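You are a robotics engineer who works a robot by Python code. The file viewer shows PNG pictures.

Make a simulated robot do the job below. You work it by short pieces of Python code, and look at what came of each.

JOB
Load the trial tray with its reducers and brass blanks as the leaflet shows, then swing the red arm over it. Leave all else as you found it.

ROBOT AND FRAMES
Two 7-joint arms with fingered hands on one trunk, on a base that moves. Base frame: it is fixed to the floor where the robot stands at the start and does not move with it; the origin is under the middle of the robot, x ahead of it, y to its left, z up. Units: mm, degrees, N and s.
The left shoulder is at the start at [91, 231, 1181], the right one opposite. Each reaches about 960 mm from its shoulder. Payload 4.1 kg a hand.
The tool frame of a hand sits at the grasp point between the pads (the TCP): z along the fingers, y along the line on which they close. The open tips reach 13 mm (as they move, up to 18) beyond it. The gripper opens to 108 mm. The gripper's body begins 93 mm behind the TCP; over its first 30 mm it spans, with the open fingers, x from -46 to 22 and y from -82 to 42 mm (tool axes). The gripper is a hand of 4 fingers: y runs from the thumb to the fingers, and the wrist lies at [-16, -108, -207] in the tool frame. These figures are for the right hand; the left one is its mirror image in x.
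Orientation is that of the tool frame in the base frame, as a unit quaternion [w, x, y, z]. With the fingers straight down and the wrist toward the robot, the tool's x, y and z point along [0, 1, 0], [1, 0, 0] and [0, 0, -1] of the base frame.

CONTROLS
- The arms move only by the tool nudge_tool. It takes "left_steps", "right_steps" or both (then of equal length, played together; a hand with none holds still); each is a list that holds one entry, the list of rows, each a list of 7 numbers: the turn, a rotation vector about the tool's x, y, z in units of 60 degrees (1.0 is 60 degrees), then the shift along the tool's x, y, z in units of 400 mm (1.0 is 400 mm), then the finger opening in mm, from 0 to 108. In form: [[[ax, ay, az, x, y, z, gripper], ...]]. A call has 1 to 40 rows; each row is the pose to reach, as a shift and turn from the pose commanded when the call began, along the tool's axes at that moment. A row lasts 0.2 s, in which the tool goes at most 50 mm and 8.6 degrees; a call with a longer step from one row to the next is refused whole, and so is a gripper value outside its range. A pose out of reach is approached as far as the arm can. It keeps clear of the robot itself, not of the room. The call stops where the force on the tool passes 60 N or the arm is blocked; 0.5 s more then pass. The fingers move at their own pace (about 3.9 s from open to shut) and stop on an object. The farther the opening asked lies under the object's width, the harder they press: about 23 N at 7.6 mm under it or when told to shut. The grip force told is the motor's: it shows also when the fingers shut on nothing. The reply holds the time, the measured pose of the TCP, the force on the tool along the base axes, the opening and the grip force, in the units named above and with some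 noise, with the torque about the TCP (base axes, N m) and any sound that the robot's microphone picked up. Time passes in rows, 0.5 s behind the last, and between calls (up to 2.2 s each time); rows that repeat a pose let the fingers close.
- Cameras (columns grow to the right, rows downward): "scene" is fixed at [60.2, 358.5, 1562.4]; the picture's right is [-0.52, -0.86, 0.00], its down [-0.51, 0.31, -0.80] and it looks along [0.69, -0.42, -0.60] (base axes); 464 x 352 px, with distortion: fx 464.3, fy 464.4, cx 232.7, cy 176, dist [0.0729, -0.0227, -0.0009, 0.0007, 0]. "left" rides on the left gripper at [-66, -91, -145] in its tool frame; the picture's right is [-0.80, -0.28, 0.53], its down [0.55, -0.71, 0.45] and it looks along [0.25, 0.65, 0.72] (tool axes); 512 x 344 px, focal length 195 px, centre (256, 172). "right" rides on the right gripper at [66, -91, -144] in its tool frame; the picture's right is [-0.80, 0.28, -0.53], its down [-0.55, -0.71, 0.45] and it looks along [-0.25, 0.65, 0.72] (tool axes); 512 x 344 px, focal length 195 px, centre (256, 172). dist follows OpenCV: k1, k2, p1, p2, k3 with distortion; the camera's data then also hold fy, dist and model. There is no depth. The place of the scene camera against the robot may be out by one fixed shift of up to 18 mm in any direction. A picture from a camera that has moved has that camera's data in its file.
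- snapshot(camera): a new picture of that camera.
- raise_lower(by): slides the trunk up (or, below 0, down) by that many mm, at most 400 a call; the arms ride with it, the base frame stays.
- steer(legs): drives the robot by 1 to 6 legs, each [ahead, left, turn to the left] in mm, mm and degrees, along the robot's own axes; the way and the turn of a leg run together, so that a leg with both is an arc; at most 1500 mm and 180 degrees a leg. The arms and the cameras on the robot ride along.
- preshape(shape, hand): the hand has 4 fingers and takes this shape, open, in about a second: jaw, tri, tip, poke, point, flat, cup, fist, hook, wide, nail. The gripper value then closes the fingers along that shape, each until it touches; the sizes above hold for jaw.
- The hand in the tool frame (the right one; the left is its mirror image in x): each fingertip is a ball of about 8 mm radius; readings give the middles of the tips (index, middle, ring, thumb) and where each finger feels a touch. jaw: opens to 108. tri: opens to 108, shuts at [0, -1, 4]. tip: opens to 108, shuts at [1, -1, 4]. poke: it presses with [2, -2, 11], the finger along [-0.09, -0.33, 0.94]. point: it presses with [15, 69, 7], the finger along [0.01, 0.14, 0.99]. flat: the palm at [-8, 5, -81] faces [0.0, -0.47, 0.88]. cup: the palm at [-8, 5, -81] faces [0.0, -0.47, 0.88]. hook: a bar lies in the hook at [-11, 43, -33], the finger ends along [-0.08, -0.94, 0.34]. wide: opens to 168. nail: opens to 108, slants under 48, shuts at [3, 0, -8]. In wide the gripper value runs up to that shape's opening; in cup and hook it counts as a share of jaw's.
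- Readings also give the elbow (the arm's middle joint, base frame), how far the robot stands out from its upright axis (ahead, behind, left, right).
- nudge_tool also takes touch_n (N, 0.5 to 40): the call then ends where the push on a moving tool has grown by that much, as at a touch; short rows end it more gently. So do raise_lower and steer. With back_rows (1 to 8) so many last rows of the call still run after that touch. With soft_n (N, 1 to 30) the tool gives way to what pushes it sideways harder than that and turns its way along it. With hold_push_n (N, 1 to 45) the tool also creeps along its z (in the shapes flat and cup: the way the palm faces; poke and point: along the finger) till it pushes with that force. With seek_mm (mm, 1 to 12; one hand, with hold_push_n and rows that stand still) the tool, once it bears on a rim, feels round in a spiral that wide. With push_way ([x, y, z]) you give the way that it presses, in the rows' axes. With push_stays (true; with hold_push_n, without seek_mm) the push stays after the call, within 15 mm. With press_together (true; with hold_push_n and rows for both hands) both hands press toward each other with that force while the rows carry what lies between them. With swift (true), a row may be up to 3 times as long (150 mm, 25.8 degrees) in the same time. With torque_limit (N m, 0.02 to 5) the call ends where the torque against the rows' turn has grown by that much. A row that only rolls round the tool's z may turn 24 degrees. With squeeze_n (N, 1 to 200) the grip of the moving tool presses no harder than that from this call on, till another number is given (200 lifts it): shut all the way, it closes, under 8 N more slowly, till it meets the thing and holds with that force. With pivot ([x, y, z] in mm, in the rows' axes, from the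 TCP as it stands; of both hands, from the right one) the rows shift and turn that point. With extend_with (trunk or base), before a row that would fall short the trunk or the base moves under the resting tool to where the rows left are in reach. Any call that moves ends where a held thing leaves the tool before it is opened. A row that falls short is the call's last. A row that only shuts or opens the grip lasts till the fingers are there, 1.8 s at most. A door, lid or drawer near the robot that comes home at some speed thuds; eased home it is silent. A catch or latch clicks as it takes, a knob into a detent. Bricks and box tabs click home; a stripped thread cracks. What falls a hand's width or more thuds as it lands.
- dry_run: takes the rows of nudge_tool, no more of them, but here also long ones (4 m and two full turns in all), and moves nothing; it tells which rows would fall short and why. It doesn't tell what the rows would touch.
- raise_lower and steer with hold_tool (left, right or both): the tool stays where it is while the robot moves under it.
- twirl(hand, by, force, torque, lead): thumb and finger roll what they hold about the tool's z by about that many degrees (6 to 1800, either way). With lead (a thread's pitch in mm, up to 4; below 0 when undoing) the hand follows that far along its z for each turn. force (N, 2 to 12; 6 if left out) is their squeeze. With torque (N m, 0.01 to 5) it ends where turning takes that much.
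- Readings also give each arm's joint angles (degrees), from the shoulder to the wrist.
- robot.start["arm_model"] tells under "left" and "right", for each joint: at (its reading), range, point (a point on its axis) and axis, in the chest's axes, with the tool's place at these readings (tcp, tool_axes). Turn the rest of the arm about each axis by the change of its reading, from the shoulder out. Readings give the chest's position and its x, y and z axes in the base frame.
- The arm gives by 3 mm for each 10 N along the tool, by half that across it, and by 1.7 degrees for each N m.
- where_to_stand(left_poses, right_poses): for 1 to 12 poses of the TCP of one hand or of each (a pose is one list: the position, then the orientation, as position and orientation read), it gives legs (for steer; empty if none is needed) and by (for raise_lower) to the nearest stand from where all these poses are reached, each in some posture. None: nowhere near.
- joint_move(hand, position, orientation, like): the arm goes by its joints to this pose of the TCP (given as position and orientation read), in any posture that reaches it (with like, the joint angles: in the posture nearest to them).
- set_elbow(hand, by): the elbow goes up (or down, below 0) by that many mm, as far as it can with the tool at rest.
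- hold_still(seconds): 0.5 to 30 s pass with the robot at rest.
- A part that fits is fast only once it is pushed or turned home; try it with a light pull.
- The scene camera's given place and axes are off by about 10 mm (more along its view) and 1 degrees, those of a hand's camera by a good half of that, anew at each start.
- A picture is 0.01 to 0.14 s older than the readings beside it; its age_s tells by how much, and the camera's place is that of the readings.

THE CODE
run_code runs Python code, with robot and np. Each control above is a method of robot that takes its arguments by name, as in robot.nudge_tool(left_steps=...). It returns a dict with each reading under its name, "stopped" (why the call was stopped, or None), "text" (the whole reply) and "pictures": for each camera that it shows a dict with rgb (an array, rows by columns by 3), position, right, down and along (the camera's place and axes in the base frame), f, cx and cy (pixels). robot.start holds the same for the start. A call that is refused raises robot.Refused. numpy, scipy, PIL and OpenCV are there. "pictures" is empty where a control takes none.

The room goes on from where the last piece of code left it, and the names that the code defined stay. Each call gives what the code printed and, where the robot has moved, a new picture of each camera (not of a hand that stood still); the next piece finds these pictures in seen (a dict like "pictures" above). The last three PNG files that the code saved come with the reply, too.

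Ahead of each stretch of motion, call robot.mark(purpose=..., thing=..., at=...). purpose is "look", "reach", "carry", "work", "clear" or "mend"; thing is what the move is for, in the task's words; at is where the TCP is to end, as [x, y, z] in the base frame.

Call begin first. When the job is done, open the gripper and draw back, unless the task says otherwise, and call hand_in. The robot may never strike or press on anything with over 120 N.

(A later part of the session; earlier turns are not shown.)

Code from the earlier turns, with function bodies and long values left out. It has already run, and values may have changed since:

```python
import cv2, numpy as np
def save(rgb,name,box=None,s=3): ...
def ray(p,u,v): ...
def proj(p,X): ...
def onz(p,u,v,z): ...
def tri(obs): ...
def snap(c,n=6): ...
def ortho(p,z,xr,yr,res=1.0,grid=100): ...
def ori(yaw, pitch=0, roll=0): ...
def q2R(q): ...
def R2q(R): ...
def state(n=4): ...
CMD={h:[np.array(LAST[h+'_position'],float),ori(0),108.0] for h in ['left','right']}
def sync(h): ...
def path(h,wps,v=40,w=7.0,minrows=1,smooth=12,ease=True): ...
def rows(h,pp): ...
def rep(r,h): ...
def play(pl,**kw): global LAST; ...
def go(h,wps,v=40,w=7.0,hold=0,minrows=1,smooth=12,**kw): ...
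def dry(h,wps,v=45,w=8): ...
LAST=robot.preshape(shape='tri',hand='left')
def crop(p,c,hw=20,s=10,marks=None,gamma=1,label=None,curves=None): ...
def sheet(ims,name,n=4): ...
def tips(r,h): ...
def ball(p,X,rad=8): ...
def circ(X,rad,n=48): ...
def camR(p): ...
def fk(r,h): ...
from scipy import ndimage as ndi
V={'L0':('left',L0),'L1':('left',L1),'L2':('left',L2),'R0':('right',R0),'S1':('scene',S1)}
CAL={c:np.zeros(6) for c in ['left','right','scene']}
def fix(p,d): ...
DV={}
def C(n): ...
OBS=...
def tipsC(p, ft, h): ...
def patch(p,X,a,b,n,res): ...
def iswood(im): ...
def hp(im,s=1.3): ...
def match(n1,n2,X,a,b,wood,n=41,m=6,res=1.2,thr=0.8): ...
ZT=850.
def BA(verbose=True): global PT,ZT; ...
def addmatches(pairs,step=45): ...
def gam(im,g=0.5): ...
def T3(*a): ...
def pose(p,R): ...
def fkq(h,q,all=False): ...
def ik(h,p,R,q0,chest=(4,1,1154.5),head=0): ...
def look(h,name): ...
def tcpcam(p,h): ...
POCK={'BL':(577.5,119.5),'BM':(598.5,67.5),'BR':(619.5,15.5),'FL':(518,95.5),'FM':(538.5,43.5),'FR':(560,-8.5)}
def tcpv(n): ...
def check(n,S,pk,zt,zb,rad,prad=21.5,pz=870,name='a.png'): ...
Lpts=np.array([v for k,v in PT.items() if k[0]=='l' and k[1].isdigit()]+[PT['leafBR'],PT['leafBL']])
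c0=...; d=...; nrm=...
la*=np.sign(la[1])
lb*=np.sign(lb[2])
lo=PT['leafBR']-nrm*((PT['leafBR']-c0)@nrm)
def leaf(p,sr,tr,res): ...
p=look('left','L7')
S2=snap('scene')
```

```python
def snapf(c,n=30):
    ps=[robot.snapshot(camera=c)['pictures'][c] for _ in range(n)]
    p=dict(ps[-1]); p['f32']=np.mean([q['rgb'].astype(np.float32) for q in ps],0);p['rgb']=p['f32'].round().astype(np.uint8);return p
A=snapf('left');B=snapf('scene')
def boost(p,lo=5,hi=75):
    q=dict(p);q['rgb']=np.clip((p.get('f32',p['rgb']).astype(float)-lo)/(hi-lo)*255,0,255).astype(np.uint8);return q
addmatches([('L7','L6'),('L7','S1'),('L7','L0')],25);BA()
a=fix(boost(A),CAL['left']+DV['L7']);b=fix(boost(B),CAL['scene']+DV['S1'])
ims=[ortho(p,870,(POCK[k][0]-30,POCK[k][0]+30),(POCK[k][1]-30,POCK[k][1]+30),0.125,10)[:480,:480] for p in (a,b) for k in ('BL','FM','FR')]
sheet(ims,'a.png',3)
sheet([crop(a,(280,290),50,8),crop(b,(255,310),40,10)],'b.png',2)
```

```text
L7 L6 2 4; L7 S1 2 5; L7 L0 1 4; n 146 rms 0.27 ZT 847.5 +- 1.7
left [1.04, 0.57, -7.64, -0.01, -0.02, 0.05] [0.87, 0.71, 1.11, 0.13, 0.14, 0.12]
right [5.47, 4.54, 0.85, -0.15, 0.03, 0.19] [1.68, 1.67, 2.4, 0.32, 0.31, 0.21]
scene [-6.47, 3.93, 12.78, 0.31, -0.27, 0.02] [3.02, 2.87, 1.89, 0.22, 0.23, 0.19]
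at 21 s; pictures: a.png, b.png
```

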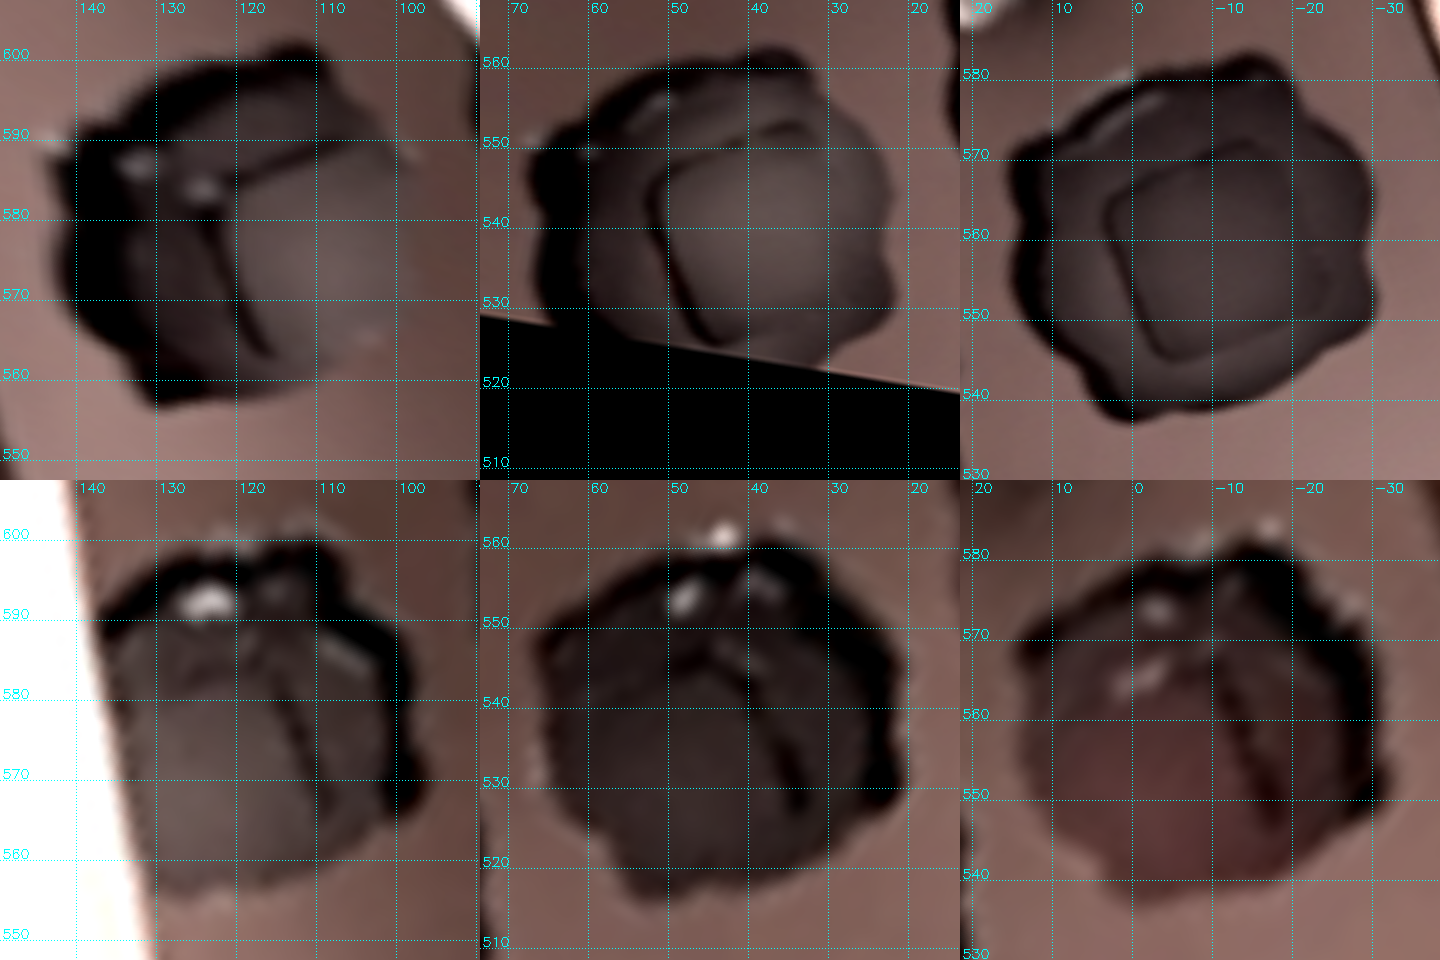

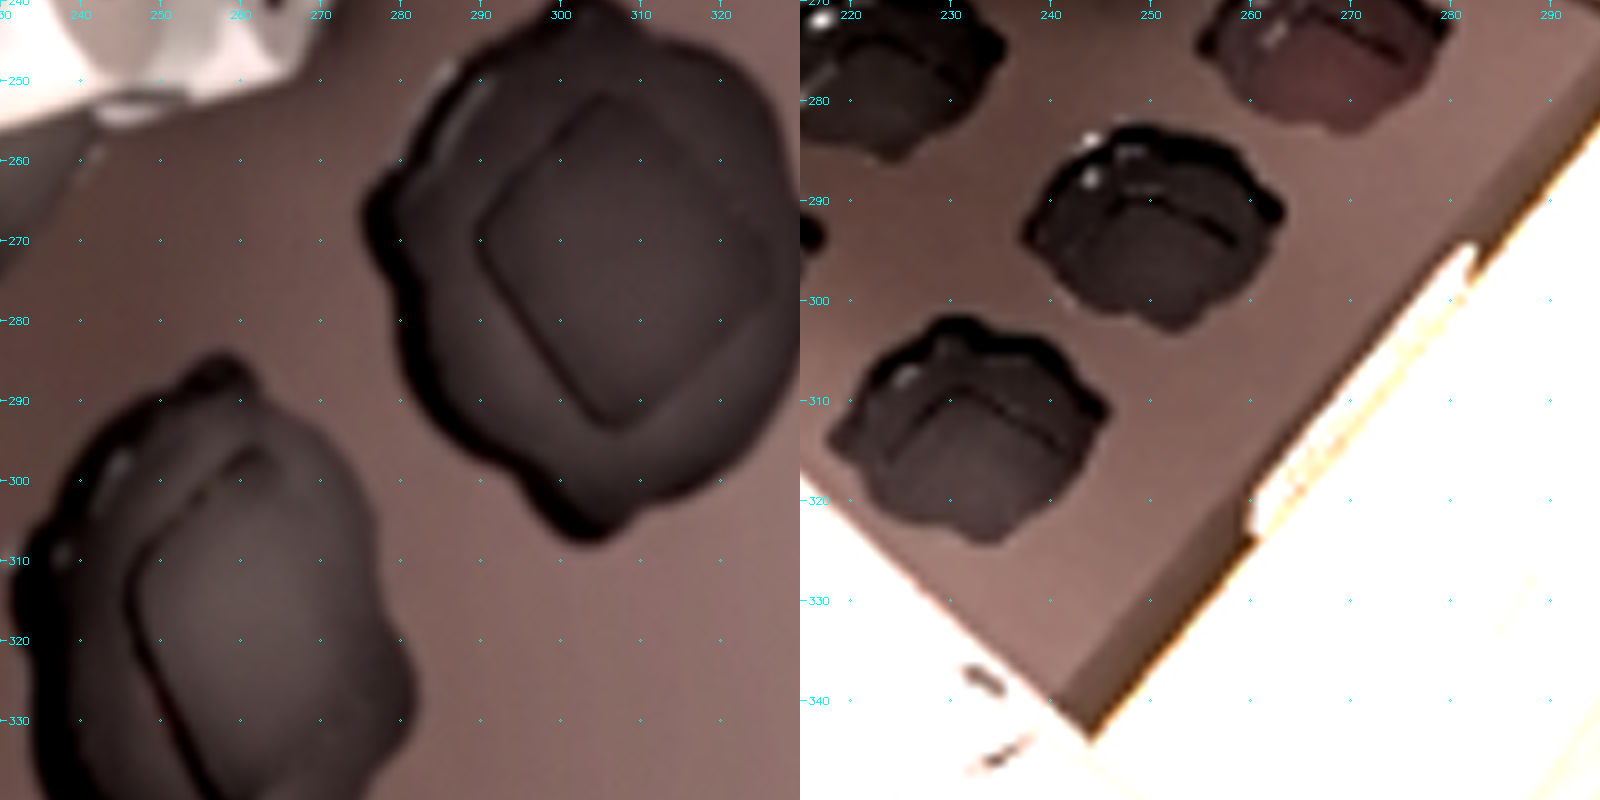

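```python
robot.mark(purpose='work',thing='yellow reducer',at=[620,14,881])
p0=[(CMD['left'][0],CMD['left'][1],25)]*5
r=play({'left':p0},hold_push_n=8,seek_mm=3)
print(r['text'])
p=look('left','L8');S2=snap('scene');print(tcpcam(p,'left')[0])
check('L8',S2,POCK['BR'],1.5,-18.5,20.5)
```

```text
left t 37.8 stop None pos [621.7, 15.6, 884.4] err [ 1.3  2.2 -1. ] rerr [-0.1 -0.1 -0. ] F [-1.7, 0.5, 7.6] gap 33.2 grip 11.8
   left_mean force [-0.58, 0.88, 4.79]
   left_touch [[-10.0, 19.5, 7.9], [7.5, 18.0, 4.1], None, [1.9, -22.7, 5.1]]
   left joints allow a turn about the tool's z of [50.0, -290.0]
   the left tool went since the first touch [0.5, 0.7, -0.3]
time_s: 37.8
left_position: [621.7, 15.6, 884.4]
left_orientation: [0.001, 0.675, 0.738, 0.001]
left_contact_force: [-1.7, 0.5, 7.6]
left_mean force: [-0.58, 0.88, 4.79]
left_moment: [-0.03, -0.08, 0.02]
left_finger_gap: 33.2
left_grip_force: 11.8
left_shape: tri
left_fingertips: [[-9.1, 22.1, 4.1], [9.7, 22.6, 4.2], [27.8, -5.2, -71.1], [2.4, -27.4, 3.2]]
left_touch: [[-10.0, 19.5, 7.9], [7.5, 18.0, 4.1], -, [1.9, -22.7, 5.1]]
left_joint angles: [93.5, 37.3, -91.2, 98.2, -122.3, 71.9, -84.9]
left_elbow: [461.5, 325.9, 1226.8]
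right_position: [572.0, -291.5, 1133.5]
right_orientation: [-0.002, 0.707, 0.707, 0.0]
right_contact_force: [-0.2, 0.4, -0.7]
right_mean force: [0.02, -0.04, 0.06]
right_moment: [-0.02, -0.02, 0.02]
right_finger_gap: 107.8
right_grip_force: 0.0
right_shape: jaw
right_fingertips: [[8.9, 60.3, 4.4], [-10.0, 61.8, 3.9], [-28.5, 62.2, 0.3], [-7.3, -61.2, 2.3]]
right_joint angles: [64.4, 74.4, -26.1, 108.8, -105.0, 95.2, -137.1]
right_elbow: [298.0, -555.4, 1197.5]
left joints allow a turn about the tool's z of: [50.0, -290.0]
the left tool went since the first touch: [0.5, 0.7, -0.3]
trunk travel left (down, up): [-661.0, 279.0]
robot x, y, heading: [1.7, 3.2, -0.2]
stands out: [685.0, 289.0, 393.0, 639.0]
chest position: [4.7, -2.4, 1154.5]
chest axes: [[1.0, 0.0, -0.0034], [0.0, 1.0, 0.0013], [0.0034, -0.0013, 1.0]]
[621.8  14.  884.6]
at 38 s; pictures: scene, a.png
```

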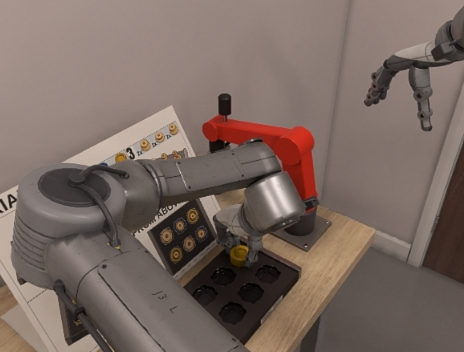

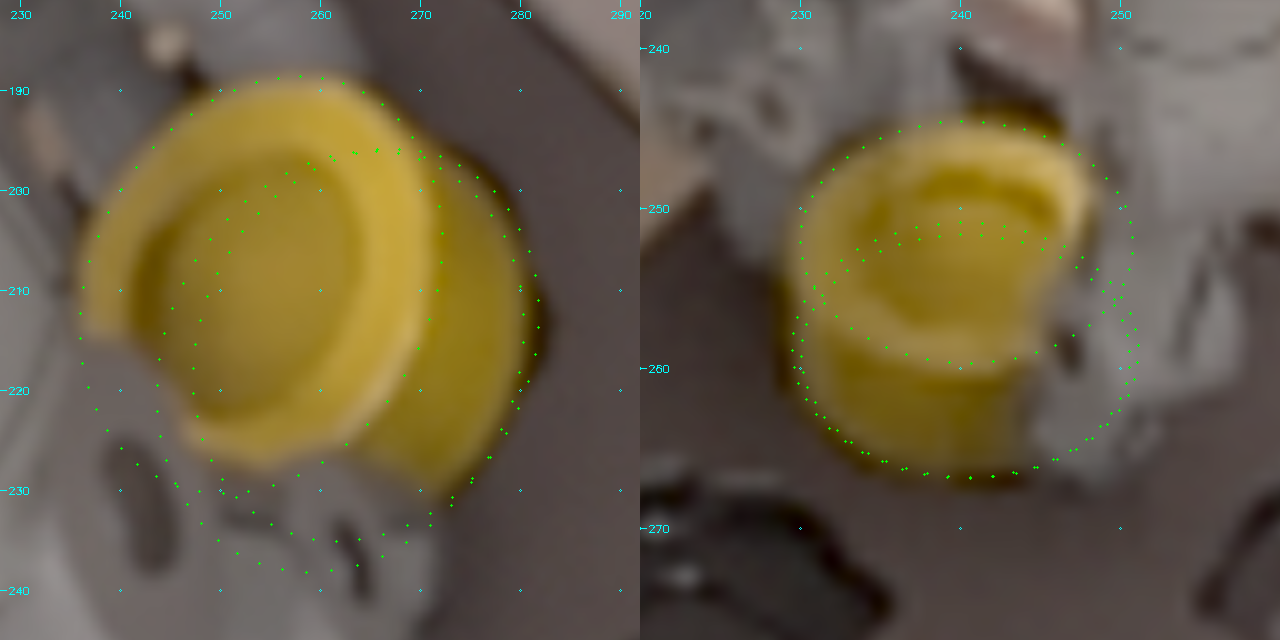

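```python
robot.mark(purpose='clear',thing='yellow reducer',at=[620,15,925])
CMD['left'][1]=ori(5);c=CMD['left'][0].copy()
CMD['left'][0]=c-[0,0,2]
play({'left':[(c+[0,0,1],ori(5),25),(c+[0,0,1],ori(5),52)]+[(c+[0,0,z],ori(5),56) for z in (6,20,36,42)]})
p=look('left','L9');S2=snap('scene');print(tcpcam(p,'left')[0])
def check2(n,S,pk,circles,name='a.png'):
    ims=[]
    for p,hw in ((C(n),26),(fix(S,CAL['scene']+DV['S1']),20)):
        cv=[proj(p,circ([*pk,z],r_)) for z,r_ in circles]
        ims.append(crop(p,proj(p,[*pk,876]),hw,260//hw,curves=cv,gamma=0.55))
    sheet(ims,name,2)
check2('L9',S2,POCK['BR'],[(870,21),(882,20.3)])
```

```text
left t 40.4 stop None pos [622.4, 13.9, 925.8] err [ 0.7 -1.7 -0.6] rerr [ 0.1 -0.1  0.2] F [1.3, -0.3, -0.6] gap 55.0 grip 0.0
   left joints allow a turn about the tool's z of [50.0, -310.0]
[622.6  13.  926.7]
at 40 s; pictures: scene, left, a.png
```

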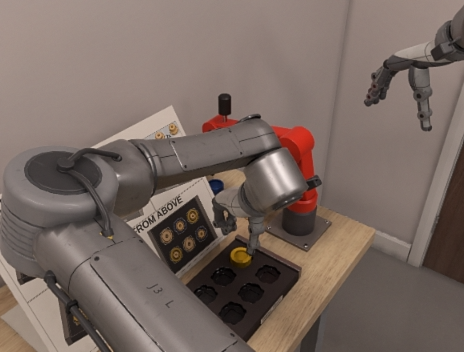

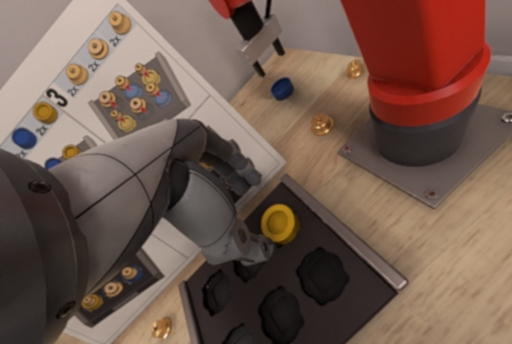

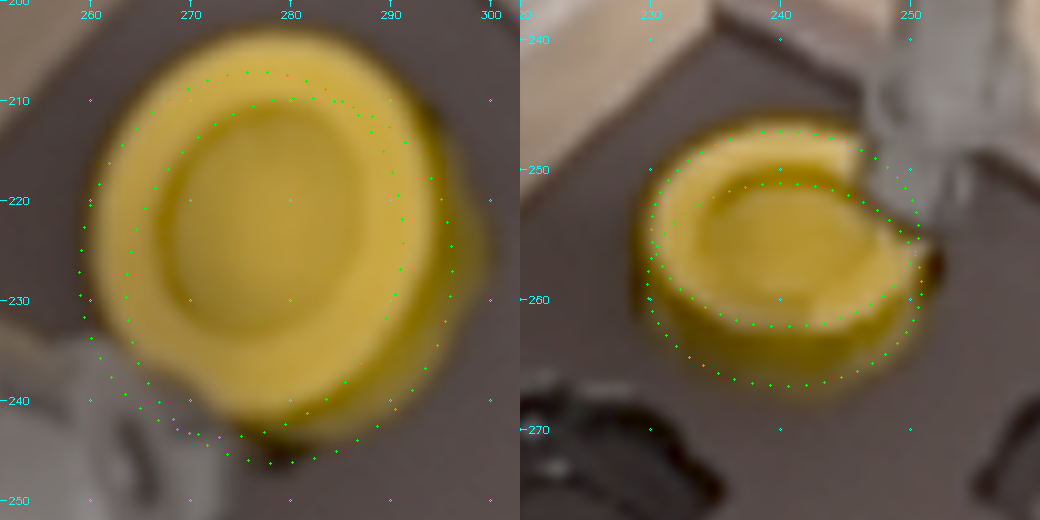

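```python
p=look('left','L10');print(tcpcam(p,'left')[0],(tcpcam(p,'left')[1]*ori(5).inv()).as_rotvec(degrees=True).round(2).tolist(),(tcpcam(V['L9'][1],'left')[1]*ori(5).inv()).as_rotvec(degrees=True).round(2).tolist())
addmatches([('L9','L6'),('L9','L7'),('L10','L6'),('L10','L7'),('L8','L6'),('L8','L7')],20);BA()
for n in V:
    if V[n][0]=='left': print(n,camR(V[n][1]).apply(DV[n][:3]),camR(V[n][1]).apply(DV[n][3:]).round(2).tolist())
sheet([gam(ortho(C(n),870,(500,690),(-70,130),0.4,50),0.5) for n in ['L6','L7','L8','L9','L10','S1']],'a.png',3)
```

```text
[622.6  13.  926.7] [-0.03, 0.02, 0.25] [-0.03, 0.02, 0.25]
L9 L6 2 3; L9 L7 1 2; L10 L6 2 3; L10 L7 1 2; L8 L6 1 4; L8 L7 1 20; n 185 rms 0.26 ZT 847.5 +- 1.6
left [1.05, 0.67, -7.8, -0.01, -0.02, 0.03] [0.87, 0.7, 1.1, 0.13, 0.14, 0.11]
right [5.57, 4.57, 0.81, -0.16, 0.06, 0.19] [1.67, 1.67, 2.39, 0.32, 0.31, 0.21]
scene [-6.69, 4.14, 12.48, 0.34, -0.25, 0.02] [2.98, 2.83, 1.88, 0.21, 0.22, 0.19]
L0 [-0.3 -0.1  0.4] [-0.04, 0.0, 0.03]
L1 [0.4 0.1 0.4] [0.01, -0.07, 0.01]
L2 [-0.1  0.  -0.5] [-0.02, 0.02, 0.03]
L3 [-0.3 -0.5 -0.4] [-0.04, 0.01, -0.04]
L4 [0.1 0.1 0.4] [0.04, -0.0, -0.02]
L5 [0. 0. 0.] [0.0, 0.0, 0.0]
L6 [ 0.4 -0.4 -0.1] [0.01, -0.01, -0.04]
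L7 [ 0.5 -0.8 -0.2] [0.04, 0.04, -0.06]
L8 [0.  0.  0.1] [-0.0, -0.01, -0.06]
L9 [-0.5  0.6  0. ] [0.01, 0.01, 0.09]
L10 [-0.4  0.6  0. ] [0.02, 0.01, 0.09]
at 40 s; pictures: a.png
```

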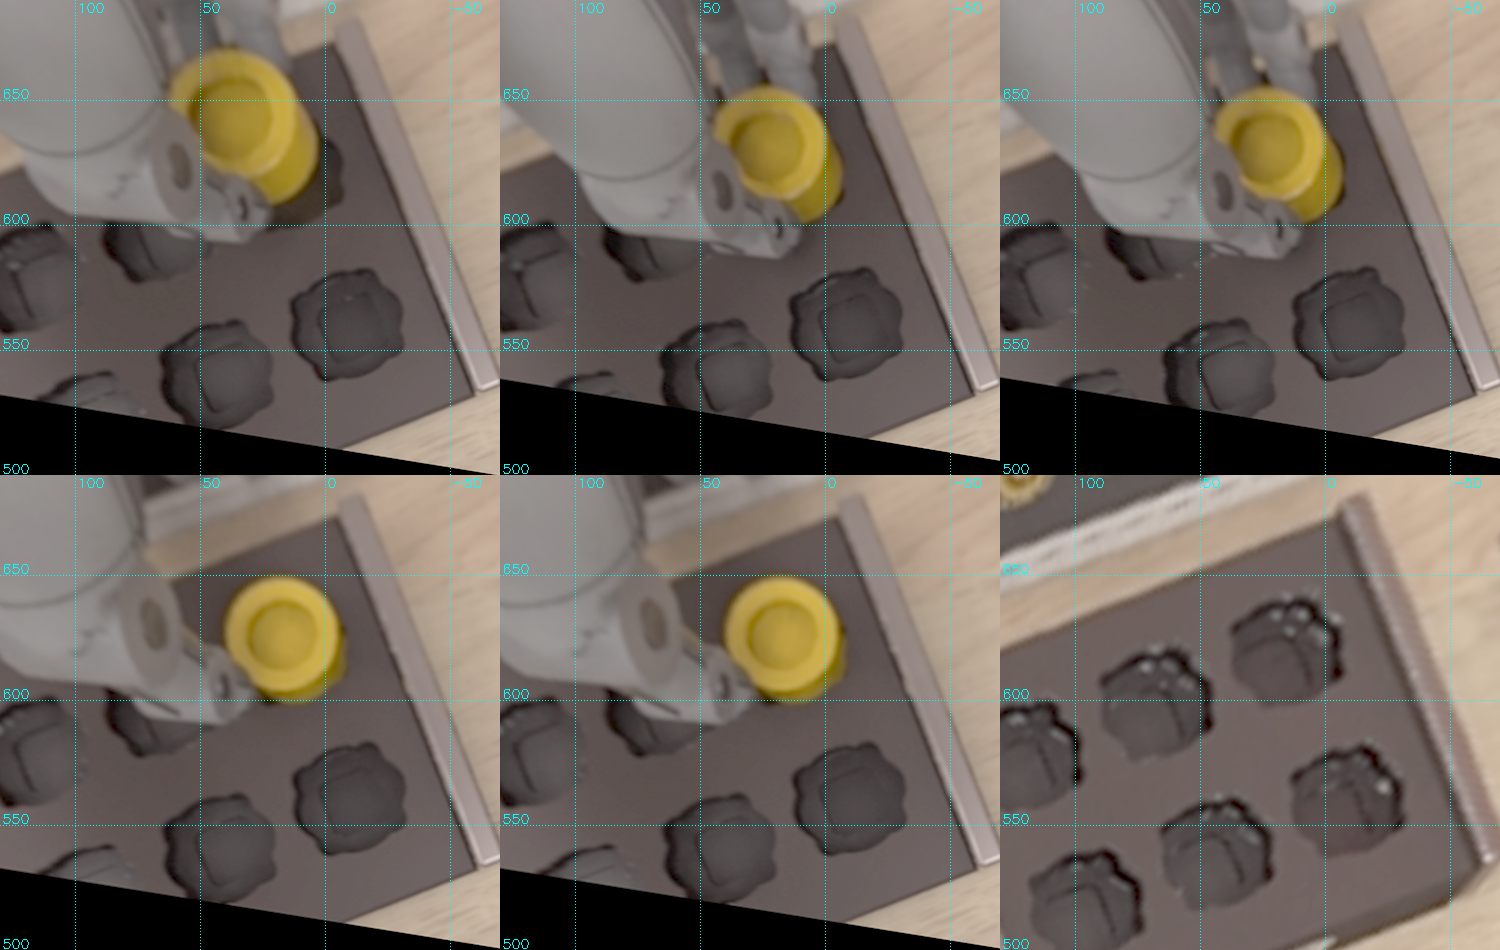

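```python
for k in [k for k in OBS if 'L10' in OBS[k]]: del OBS[k]
del V['L10'],DV['L10']
CMD['left'][0]=np.array([622.3,13.6,926.2])
bA=np.array([338.5,496.0])
for y in (20,40,60,75):
    print(y,end=' ')
    w=[([600,50,945],ori(8)),([430,330,950],ori(y*0.8)),([*bA,920],ori(y)),([*bA,866],ori(y)),([*bA,920],ori(y)),([430,330,950],ori(y*0.8)),([598,67,920],ori(5))]
    print(robot.dry_run(left_steps=[rows('left',path('left',w,45,8))])['text'].split('\n')[0])
```

```text
20 every row is in reach
40 every row is in reach
60 every row is in reach
75 every row is in reach
at 40 s; pictures: scene
```

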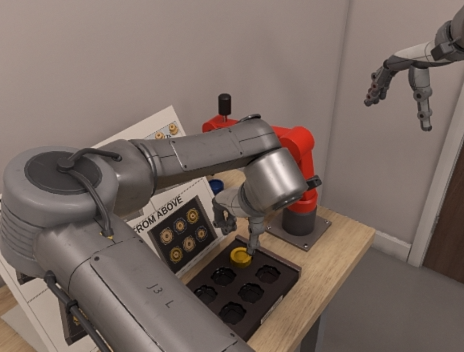

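```python
def sil(p,xy,prof,n=72):
    """silhouette points (and outward normals) of a stack of circles [(z,r),...]: hull"""
    uv=np.vstack([proj(p,circ([xy[0],xy[1],z],r_,n)) for z,r_ in prof]).astype(np.float32)
    h=cv2.convexHull(uv)[:,0].astype(float);h=np.vstack([h,h[:1]]);s=np.r_[0,np.cumsum(np.linalg.norm(np.diff(h,axis=0),axis=1))]
    t=np.linspace(0,s[-1],90,endpoint=False);q=np.c_[np.interp(t,s,h[:,0]),np.interp(t,s,h[:,1])]
    d=np.roll(q,-1,0)-np.roll(q,1,0);nn=np.c_[d[:,1],-d[:,0]];nn/=np.linalg.norm(nn,axis=1)[:,None];nn*=np.sign(((q-q.mean(0))*nn).sum(1))[:,None]
    return q,nn
def score_img(p,kind):
    a=p['rgb'].astype(float);r_,g,b=a[...,0],a[...,1],a[...,2]
    return {'blue':b-r_,'yellow':(r_+g)/2-1.4*b,'brass':r_-1.5*b,'dark':-a.mean(2),'bright':a.mean(2)}[kind]
def fitsil(p,xy,prof,kind,rng=5,cap=None):
    im=score_img(p,kind);q,nn=sil(p,xy,prof);zm=np.mean([z for z,_ in prof])
    J=np.c_[proj(p,[xy[0]+1,xy[1],zm])-proj(p,[*xy,zm]),proj(p,[xy[0],xy[1]+1,zm])-proj(p,[*xy,zm])]
    g=np.arange(-rng,rng+.01,0.2);D=np.array(np.meshgrid(g,g,indexing='ij')).reshape(2,-1).T
    Q=q[None]+(D@J.T)[:,None]
    sm=lambda Z:ndi.map_coordinates(im,[Z[...,1],Z[...,0]],order=1)
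    e=sm(Q-1.2*nn)-sm(Q+1.2*nn);sc=np.clip(e,0,cap).mean(1)
    return np.array(xy)+D[sc.argmax()]
def est(h,p):
    """best guess of the TCP: mean of reading and camera pose"""
    return (tcpcam(p,h)[0]+np.array(LAST[h+'_position']))/2
def show(n,xy,prof,hw=30,g=0.8):
    p=C(n) if isinstance(n,str) else n
    return crop(p,proj(p,[*xy,np.mean([z for z,_ in prof])]),hw,240//hw,curves=[proj(p,circ([*xy,z],r_)) for z,r_ in prof],gamma=g)
RED=[(848,20.3),(867.5,20.3)]
robot.mark(purpose='reach',thing='blue reducer',at=[*bA,866])
go('left',[([600,50,945],ori(8),62),([430,330,950],ori(48)),([345,485,925],ori(60)),([*bA,905],ori(60))])
p=look('left','L11');xy=fitsil(C('L11'),bA,RED,'blue');print(xy,tcpcam(p,'left')[0],LAST['left_joint angles'])
sheet([show('L11',xy,RED)],'a.png',1)
```

```text
left t 44.6 stop None pos [338.6, 497.4, 903.5] err [ 0.1  1.4 -1.5] rerr [-0.  -0.1 -0. ] F [0.8, 0.4, -0.2] gap 60.9 grip 0.2
   left joints allow a turn about the tool's z of [50.0, -320.0]
[338.7 496.2] [339.2 496.9 903.8] [81.3, 117.6, -100.7, 140.5, -128.5, 74.7, -69.6]
at 45 s; pictures: scene, left, a.png
```

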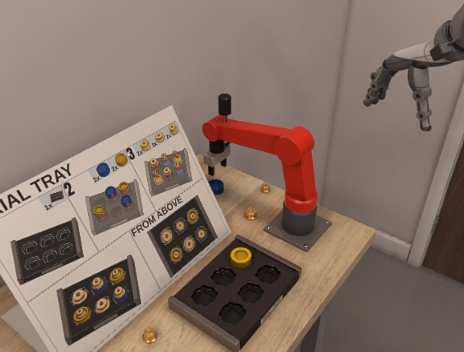

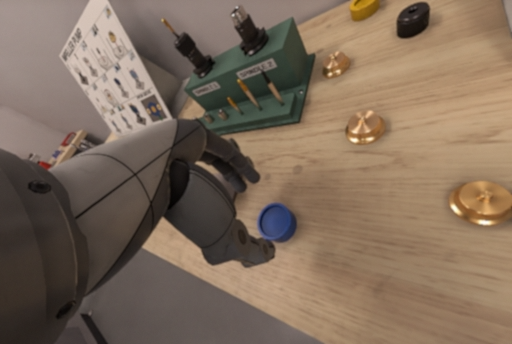

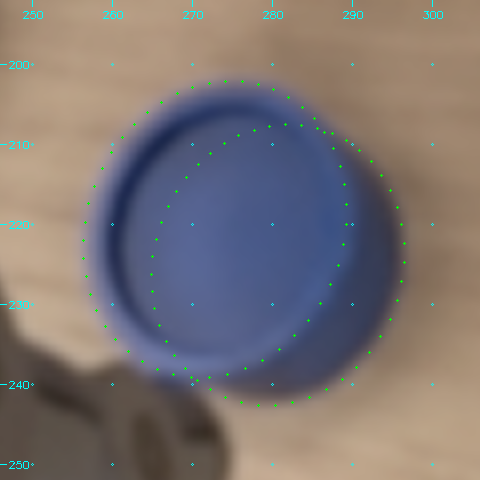

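```python
def grasp(h,xy,z,p,g_open,g_shut,sq=12,v=20):
    t=tcpcam(p,h)[0];c=CMD[h][0]
    tgt=np.array([*(c[:2]+xy-t[:2]),z-(est(h,p)[2]-c[2])])
    pp=path(h,[(tgt+[0,0,14],None,g_open),(tgt,None,g_open)],v=v,smooth=0);pp+=[pp[-1]]+[(tgt,pp[-1][1],g_shut)]*2
    r=play({h:pp},squeeze_n=sq);return r
def held(h):
    t=[a for a in LAST.get(h+'_touch',[]) if a is not None]
    if len(t)<3: return None
    t=np.array(t)[:3];A=2*(t[1:,:2]-t[0,:2]);b=(t[1:,:2]**2).sum(1)-(t[0,:2]**2).sum();c=np.linalg.solve(A,b)
    return c,np.linalg.norm(t[0,:2]-c)
grasp('left',xy,866.7,p,62,25);print(held('left'))
if held('left') is not None:
    robot.mark(purpose='carry',thing='blue reducer',at=[*POCK['BM'],886])
    c=CMD['left'][0]
    go('left',[(c+[0,0,50],None),([430,330,945],ori(48)),([590,80,925],ori(5)),([599,66.5,901],ori(5))],smooth=8)
    p=look('left','L12');S2=snap('scene');print(tcpcam(p,'left')[0],held('left'))
    check('L12',S2,POCK['BM'],1,-18.5,20.3,21)
    sheet([gam(ortho(C(n),870,(480,690),(-70,170),0.4,50),0.5) for n in ['L6','L12']],'b.png',2)
```

```text
left t 47.4 stop None pos [338.7, 496.1, 869.2] err [0.7 0.8 1.1] rerr [-0.  -0.1 -0. ] F [0.0, -0.5, 0.0] gap 35.0 grip 12.4
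   left_mean force [0.04, 0.12, 0.17]
   left_touch [[-7.6, 20.5, 3.5], [7.2, 20.1, 3.8], None, [0.1, -20.2, 4.0]]
   left joints allow a turn about the tool's z of [60.0, -320.0]
(array([-0.7,  0.7]), np.float64(20.937936179140376))
left t 51.9 stop None pos [597.9, 68.8, 900.7] err [-1.1  2.3 -0.3] rerr [-0.2  0.1  0.1] F [-0.6, 0.1, 0.2] gap 34.8 grip 11.8
   left_touch [[-7.5, 20.4, 4.2], [7.2, 19.8, 3.3], None, [1.3, -20.3, 4.3]]
   left joints allow a turn about the tool's z of [50.0, -290.0]
[600.1  68.7 900.6] (array([-0.9,  0.5]), np.float64(20.936185300856156))
at 52 s; pictures: scene, left, a.png, b.png
```

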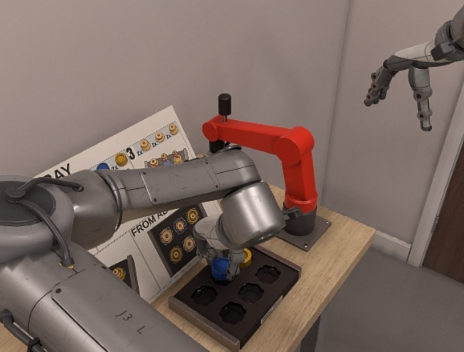

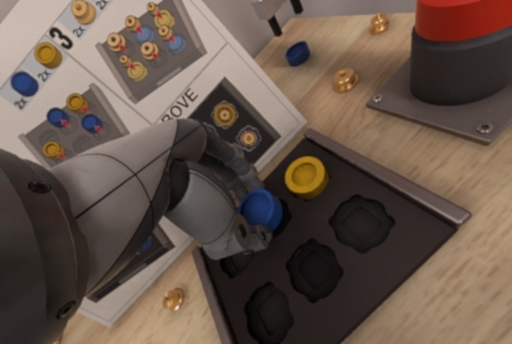

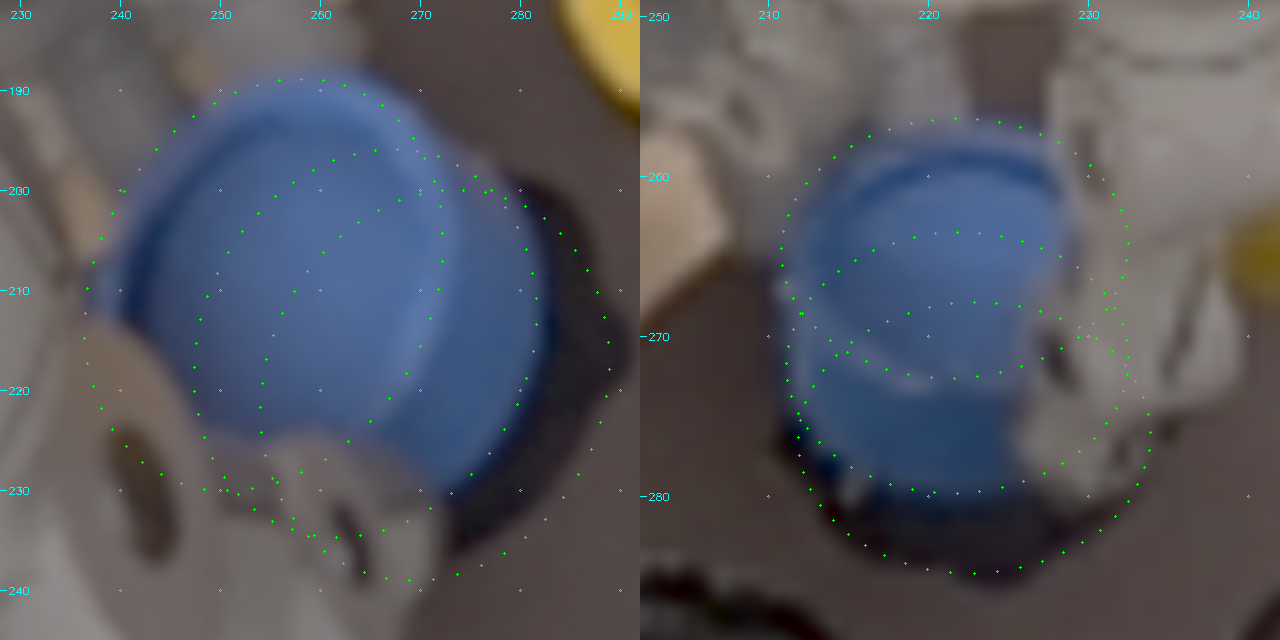

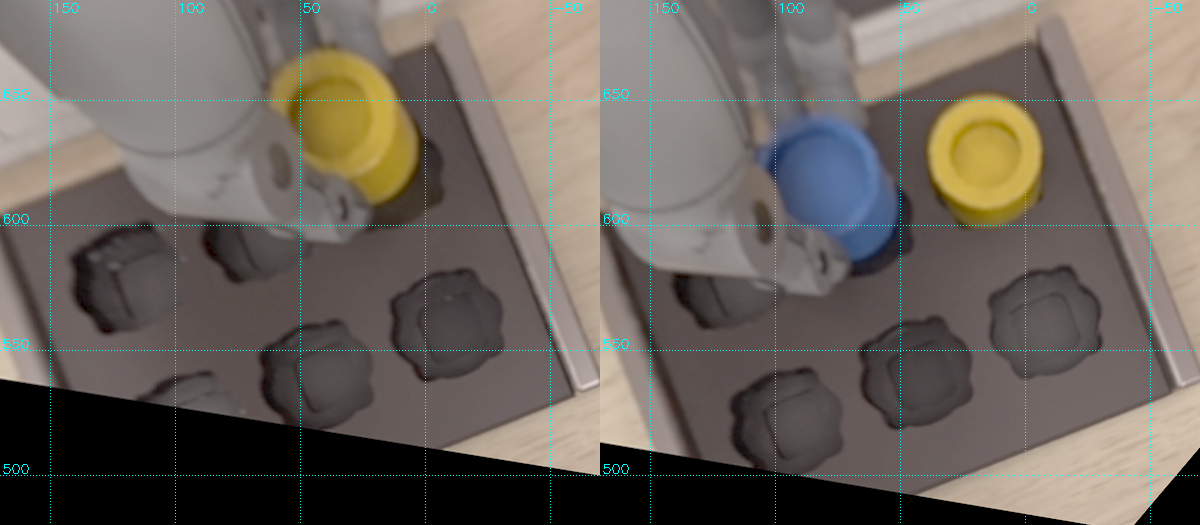

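```python
def pocket_outline(ang=21.3,R=21.2,hs=18.0,cr=4.5):
    th=np.linspace(0,2*np.pi,120,endpoint=False);rr=np.arange(15,30,0.02)
    out=[]
    for t in th:
        x,y=np.abs(rr*np.cos(t)),np.abs(rr*np.sin(t));d=np.hypot(np.maximum(x-hs+cr,0),np.maximum(y-hs+cr,0))-cr
        out.append(max(R,rr[d<=0].max()))
    a=th+np.radians(ang);q=np.array(out)[:,None]*np.c_[np.cos(a),np.sin(a)]
    d=np.roll(q,-1,0)-np.roll(q,1,0);nn=np.c_[d[:,1],-d[:,0]];return q,nn/np.linalg.norm(nn,axis=1)[:,None]
PO=pocket_outline()
def circle_outline(r_,a0=0,a1=360):
    a=np.radians(np.linspace(a0,a1,90,endpoint=False));nn=np.c_[np.cos(a),np.sin(a)];return r_*nn,nn
def fitflat(p,xy,z,ol,im,rng=4,cap=None,w=1.2):
    q,nn=ol;g=np.arange(-rng,rng+.01,0.2);D=np.array(np.meshgrid(g,g,indexing='ij')).reshape(2,-1).T
    def sm(Z):
        uv=proj(p,np.c_[Z.reshape(-1,2),np.full(Z.size//2,z)]);return ndi.map_coordinates(im,[uv[:,1],uv[:,0]],order=1,mode='nearest').reshape(Z.shape[:2])
    Q=q[None]+D[:,None]+np.array(xy);sc=np.clip(sm(Q-w*nn)-sm(Q+w*nn),0,cap).mean(1)
    return np.array(xy)+D[sc.argmax()],sc.max()
def fitpock(p,k,rng=4):
    im=-np.clip(p['rgb'][...,0].astype(float),0,60);return fitflat(p,POCK[k],870,PO,im,rng,cap=22)
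for n in ('S1','L0','L6','L9','L12'):
    print(n,[(k,fitpock(C(n),k)[0].round(1).tolist(),round(fitpock(C(n),k)[1])) for k in POCK])
t=tcpv('L12')[0];xy=fitsil(C('L12'),t[:2],[(t[2]-20,20.4),(t[2]-0.3,20.4)],'blue',cap=25);print(t,xy)
s=fix(S2,CAL['scene']+DV['S1']);print(fitsil(s,t[:2],[(t[2]-20,20.4),(t[2]-0.3,20.4)],'blue',cap=25))
sheet([show('L12',xy,[(t[2]-20,20.4),(t[2]-0.3,20.4)],g=0.5)],'a.png',1)
```

```text
S1 [('BL', [577.7, 119.5], 16), ('BM', [598.7, 67.5], 15), ('BR', [619.5, 15.3], 16), ('FL', [518.2, 94.9], 15), ('FM', [538.9, 43.3], 16), ('FR', [559.8, -8.9], 15)]
L0 [('BL', [578.7, 119.7], 7), ('BM', [599.9, 67.3], 7), ('BR', [620.1, 15.1], 7), ('FL', [519.0, 95.7], 8), ('FM', [539.7, 43.5], 9), ('FR', [560.4, -8.9], 9)]
L6 [('BL', [578.7, 119.9], 14), ('BM', [598.7, 68.5], 6), ('BR', [620.3, 13.7], 6), ('FL', [520.0, 95.5], 8), ('FM', [539.5, 44.1], 12), ('FR', [560.2, -8.1], 15)]
L9 [('BL', [579.1, 118.5], 14), ('BM', [599.1, 67.3], 7), ('BR', [618.9, 16.9], 2), ('FL', [520.4, 95.1], 8), ('FM', [540.1, 42.7], 13), ('FR', [560.4, -9.1], 16)]
L12 [('BL', [579.7, 119.9], 6), ('BM', [600.9, 65.9], 8), ('BR', [619.9, 16.9], 1), ('FL', [521.0, 95.5], 13), ('FM', [541.1, 43.5], 16), ('FR', [561.2, -8.1], 16)]
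[600.1  68.7 900.6] [601.7  68.1]
[601.5  69.9]
at 52 s; pictures: a.png
```

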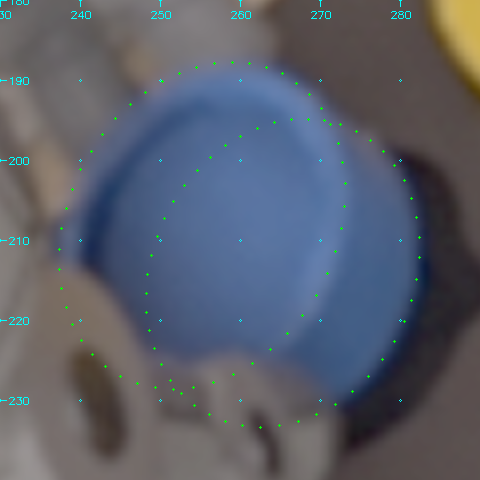

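```python
POCK={'BL':(578.6,119.6),'BM':(599.2,67.5),'BR':(620.0,15.3),'FL':(519.1,95.3),'FM':(539.6,43.4),'FR':(560.2,-8.7)}
def lower(h,d,zmid,zend,touch=3,v=3.5):
    c=CMD[h][0].copy();R=CMD[h][1];xy=c[:2]+d
    r=go(h,[([*xy,zmid],None),([*xy,zend],None)],v=v,smooth=0,touch_n=touch)
    if r['stopped']: CMD[h][0]=np.array([*xy,r[h+'_position'][2]]);CMD[h][1]=R
    return r
def release(h,g,zs=(6,20,36,42),thing=''):
    c,R,_=CMD[h];robot.mark(purpose='clear',thing=thing,at=[float(a) for a in c+[0,0,zs[-1]]])
    return play({h:[(c,R,g)]+[(c+[0,0,z],R,g) for z in zs]})
r=lower('left',[-1.0,-1.6],896,886.4)
if r['left_position'][2]<887.8 and r['left_contact_force'][2]<2.5:
    release('left',54,thing='blue reducer')
    p=look('left','L13');S2=snap('scene');check2('L13',S2,POCK['BM'],[(870,21),(882,20.3)])
yB=np.array([695.,569.])
for n in ('L1','L2','L11'): print(fitsil(C(n),yB,RED,'yellow'))
```

```text
left t 53.6 stop None pos [598.3, 66.6, 885.8] err [ 0.3  1.7 -0.6] rerr [-0.1  0.1  0.1] F [1.0, 0.2, 0.4] gap 35.3 grip 11.7
   left_touch [[-7.6, 18.4, 3.1], [6.8, 19.4, 3.8], None, [1.0, -19.9, 4.0]]
   left joints allow a turn about the tool's z of [50.0, -290.0]
left t 55.9 stop None pos [598.1, 66.1, 929.1] err [0.1 1.2 0.7] rerr [-0.2 -0.   0.1] F [0.1, 0.1, 0.2] gap 53.7 grip 0.0
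   left joints allow a turn about the tool's z of [50.0, -290.0]
[697.2 570.6]
[696.6 570.4]
[698.2 569.8]
at 56 s; pictures: scene, left, a.png
```

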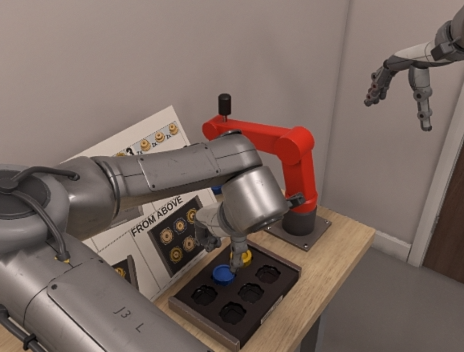

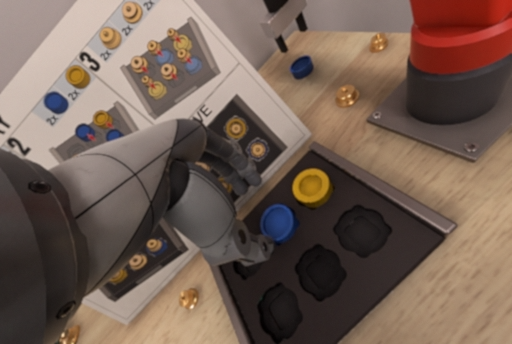

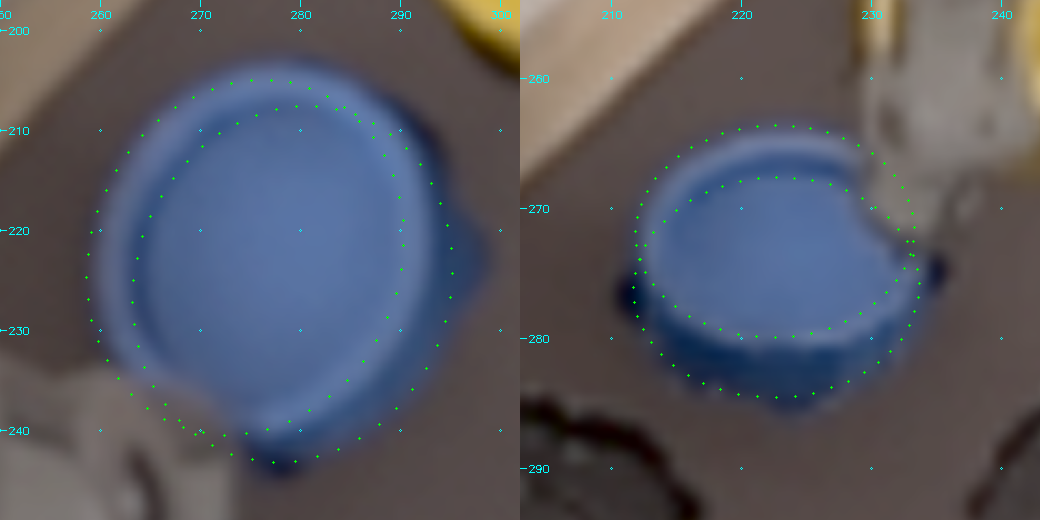

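```python
U=np.array([0.932,0.362,0]);W=np.array([-0.362,0.932,0])
s=fix(S2,CAL['scene']+DV['S1']);t,R=tcpv('L13')
cv=[proj(s,t+R.apply(np.array([[10,y,z] for z in range(-100,15,4)]))) for y in (40,50,60,70)]
s1=C('S1');t1,R1=tcpv('L1')
sheet([crop(s,proj(s,t+R.apply([0,30,-40])),35,9,curves=cv,gamma=0.7),crop(s1,(30,222),35,9,curves=[ball(s1,C('L1')['position'],25)],gamma=0.7)],'a.png',2)
sheet([ortho(C(n),ZT,(640,840),(420,680),0.5,20) for n in ('L1','L2')],'b.png',2)
print([onz(C('R0'),u/3,v/3,0)@U for u,v in [(600,600),(780,628)]],[onz(C('R0'),u/3,v/3,ZT)@U for u,v in [(340,153),(605,268)]])
yB=np.array([697,570.3]);print(yB@U[:2])
w=[([585,90,945],ori(8)),([490,300,955],ori(25)),([540,480,960],ori(30)),([685,565,925],ori(30)),([*yB,905],ori(30)),([*yB,866],ori(30))]
dry('left',w)
```

```text
[np.float64(905.49304642581), np.float64(921.7441039668875)] [np.float64(917.5114215873833), np.float64(926.0847848136453)]
856.0526
every row is in reach
left fingertips at the last pose, as now bent (base frame): [[731.0, 580.0, 862.0], [722.0, 597.0, 862.0], [676.0, 591.0, 926.0], [665.0, 556.0, 863.0]]
at 56 s; pictures: scene, a.png, b.png
```

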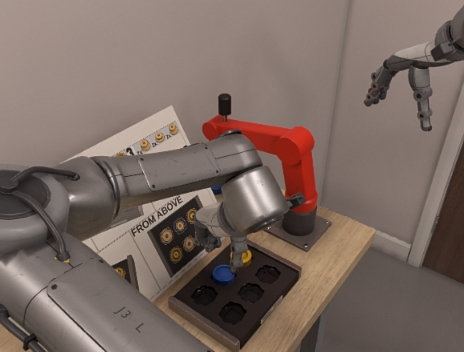

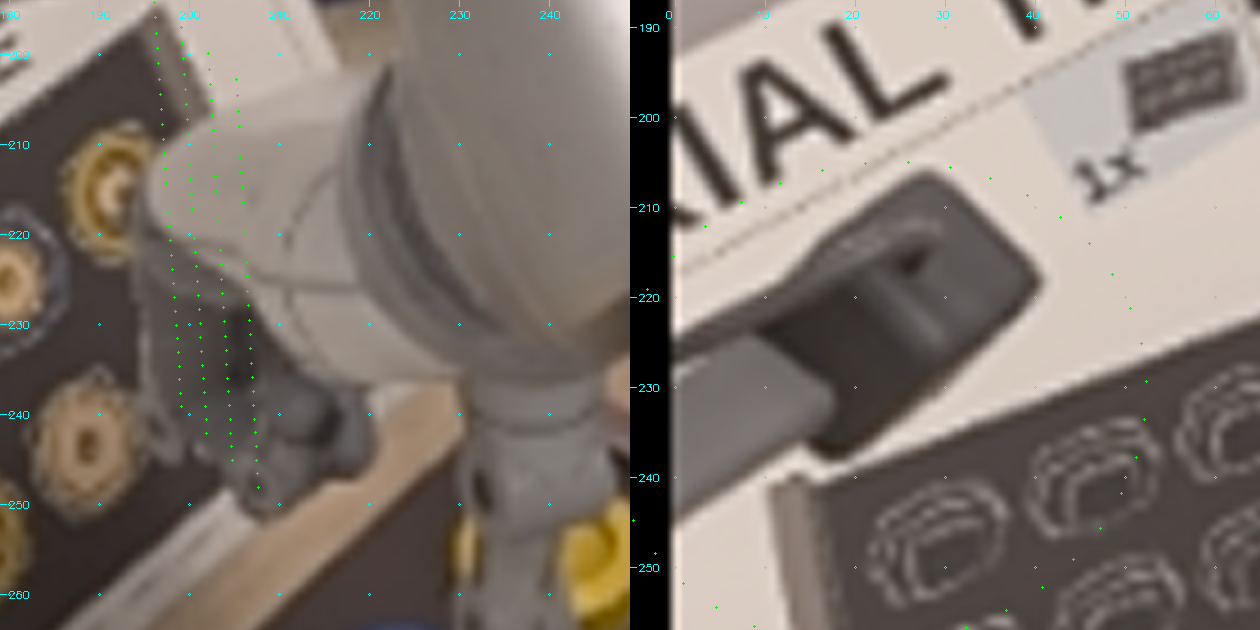

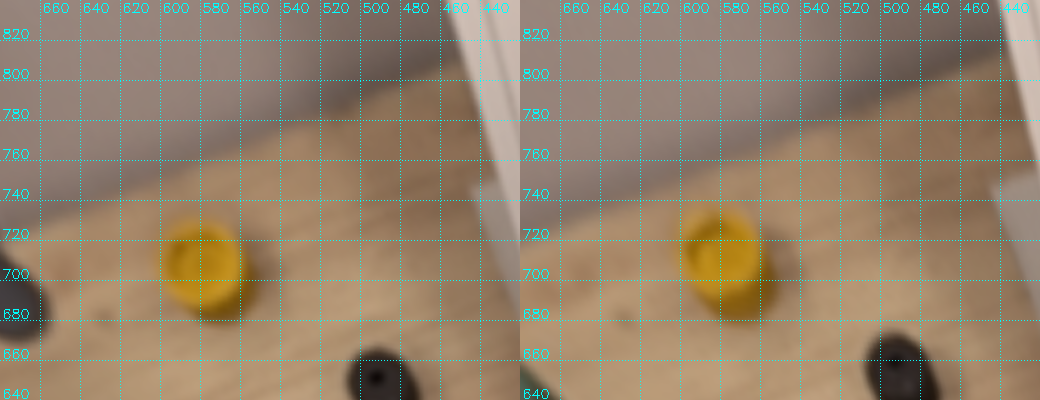

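```python
robot.mark(purpose='reach',thing='yellow reducer',at=[*yB,866])
h_=np.array([*yB,903])-14*U
go('left',[([585,90,945],ori(8),52),([490,300,955],ori(25)),([540,485,960],ori(30)),(h_+[0,0,22]-25*U,ori(30)),(h_,ori(30))])
p=look('left','L14');xy=fitsil(C('L14'),yB,RED,'yellow');print(xy,tcpcam(p,'left')[0],LAST['left_joint angles'])
sheet([show('L14',xy,RED)],'a.png',1);save(p['rgb'],'b.png',None,2.5)
```

```text
left t 60.7 stop None pos [684.4, 565.5, 903.1] err [0.4 0.3 0.1] rerr [ 0.1  0.1 -0. ] F [-0.4, -0.4, -0.9] gap 52.4 grip 0.2
   left joints allow a turn about the tool's z of [20.0, -110.0]
[697.  568.5] [683.7 563.9 902.9] [81.9, 82.9, -100.2, 73.8, -99.3, 41.8, -130.8]
at 61 s; pictures: scene, left, a.png, b.png
```

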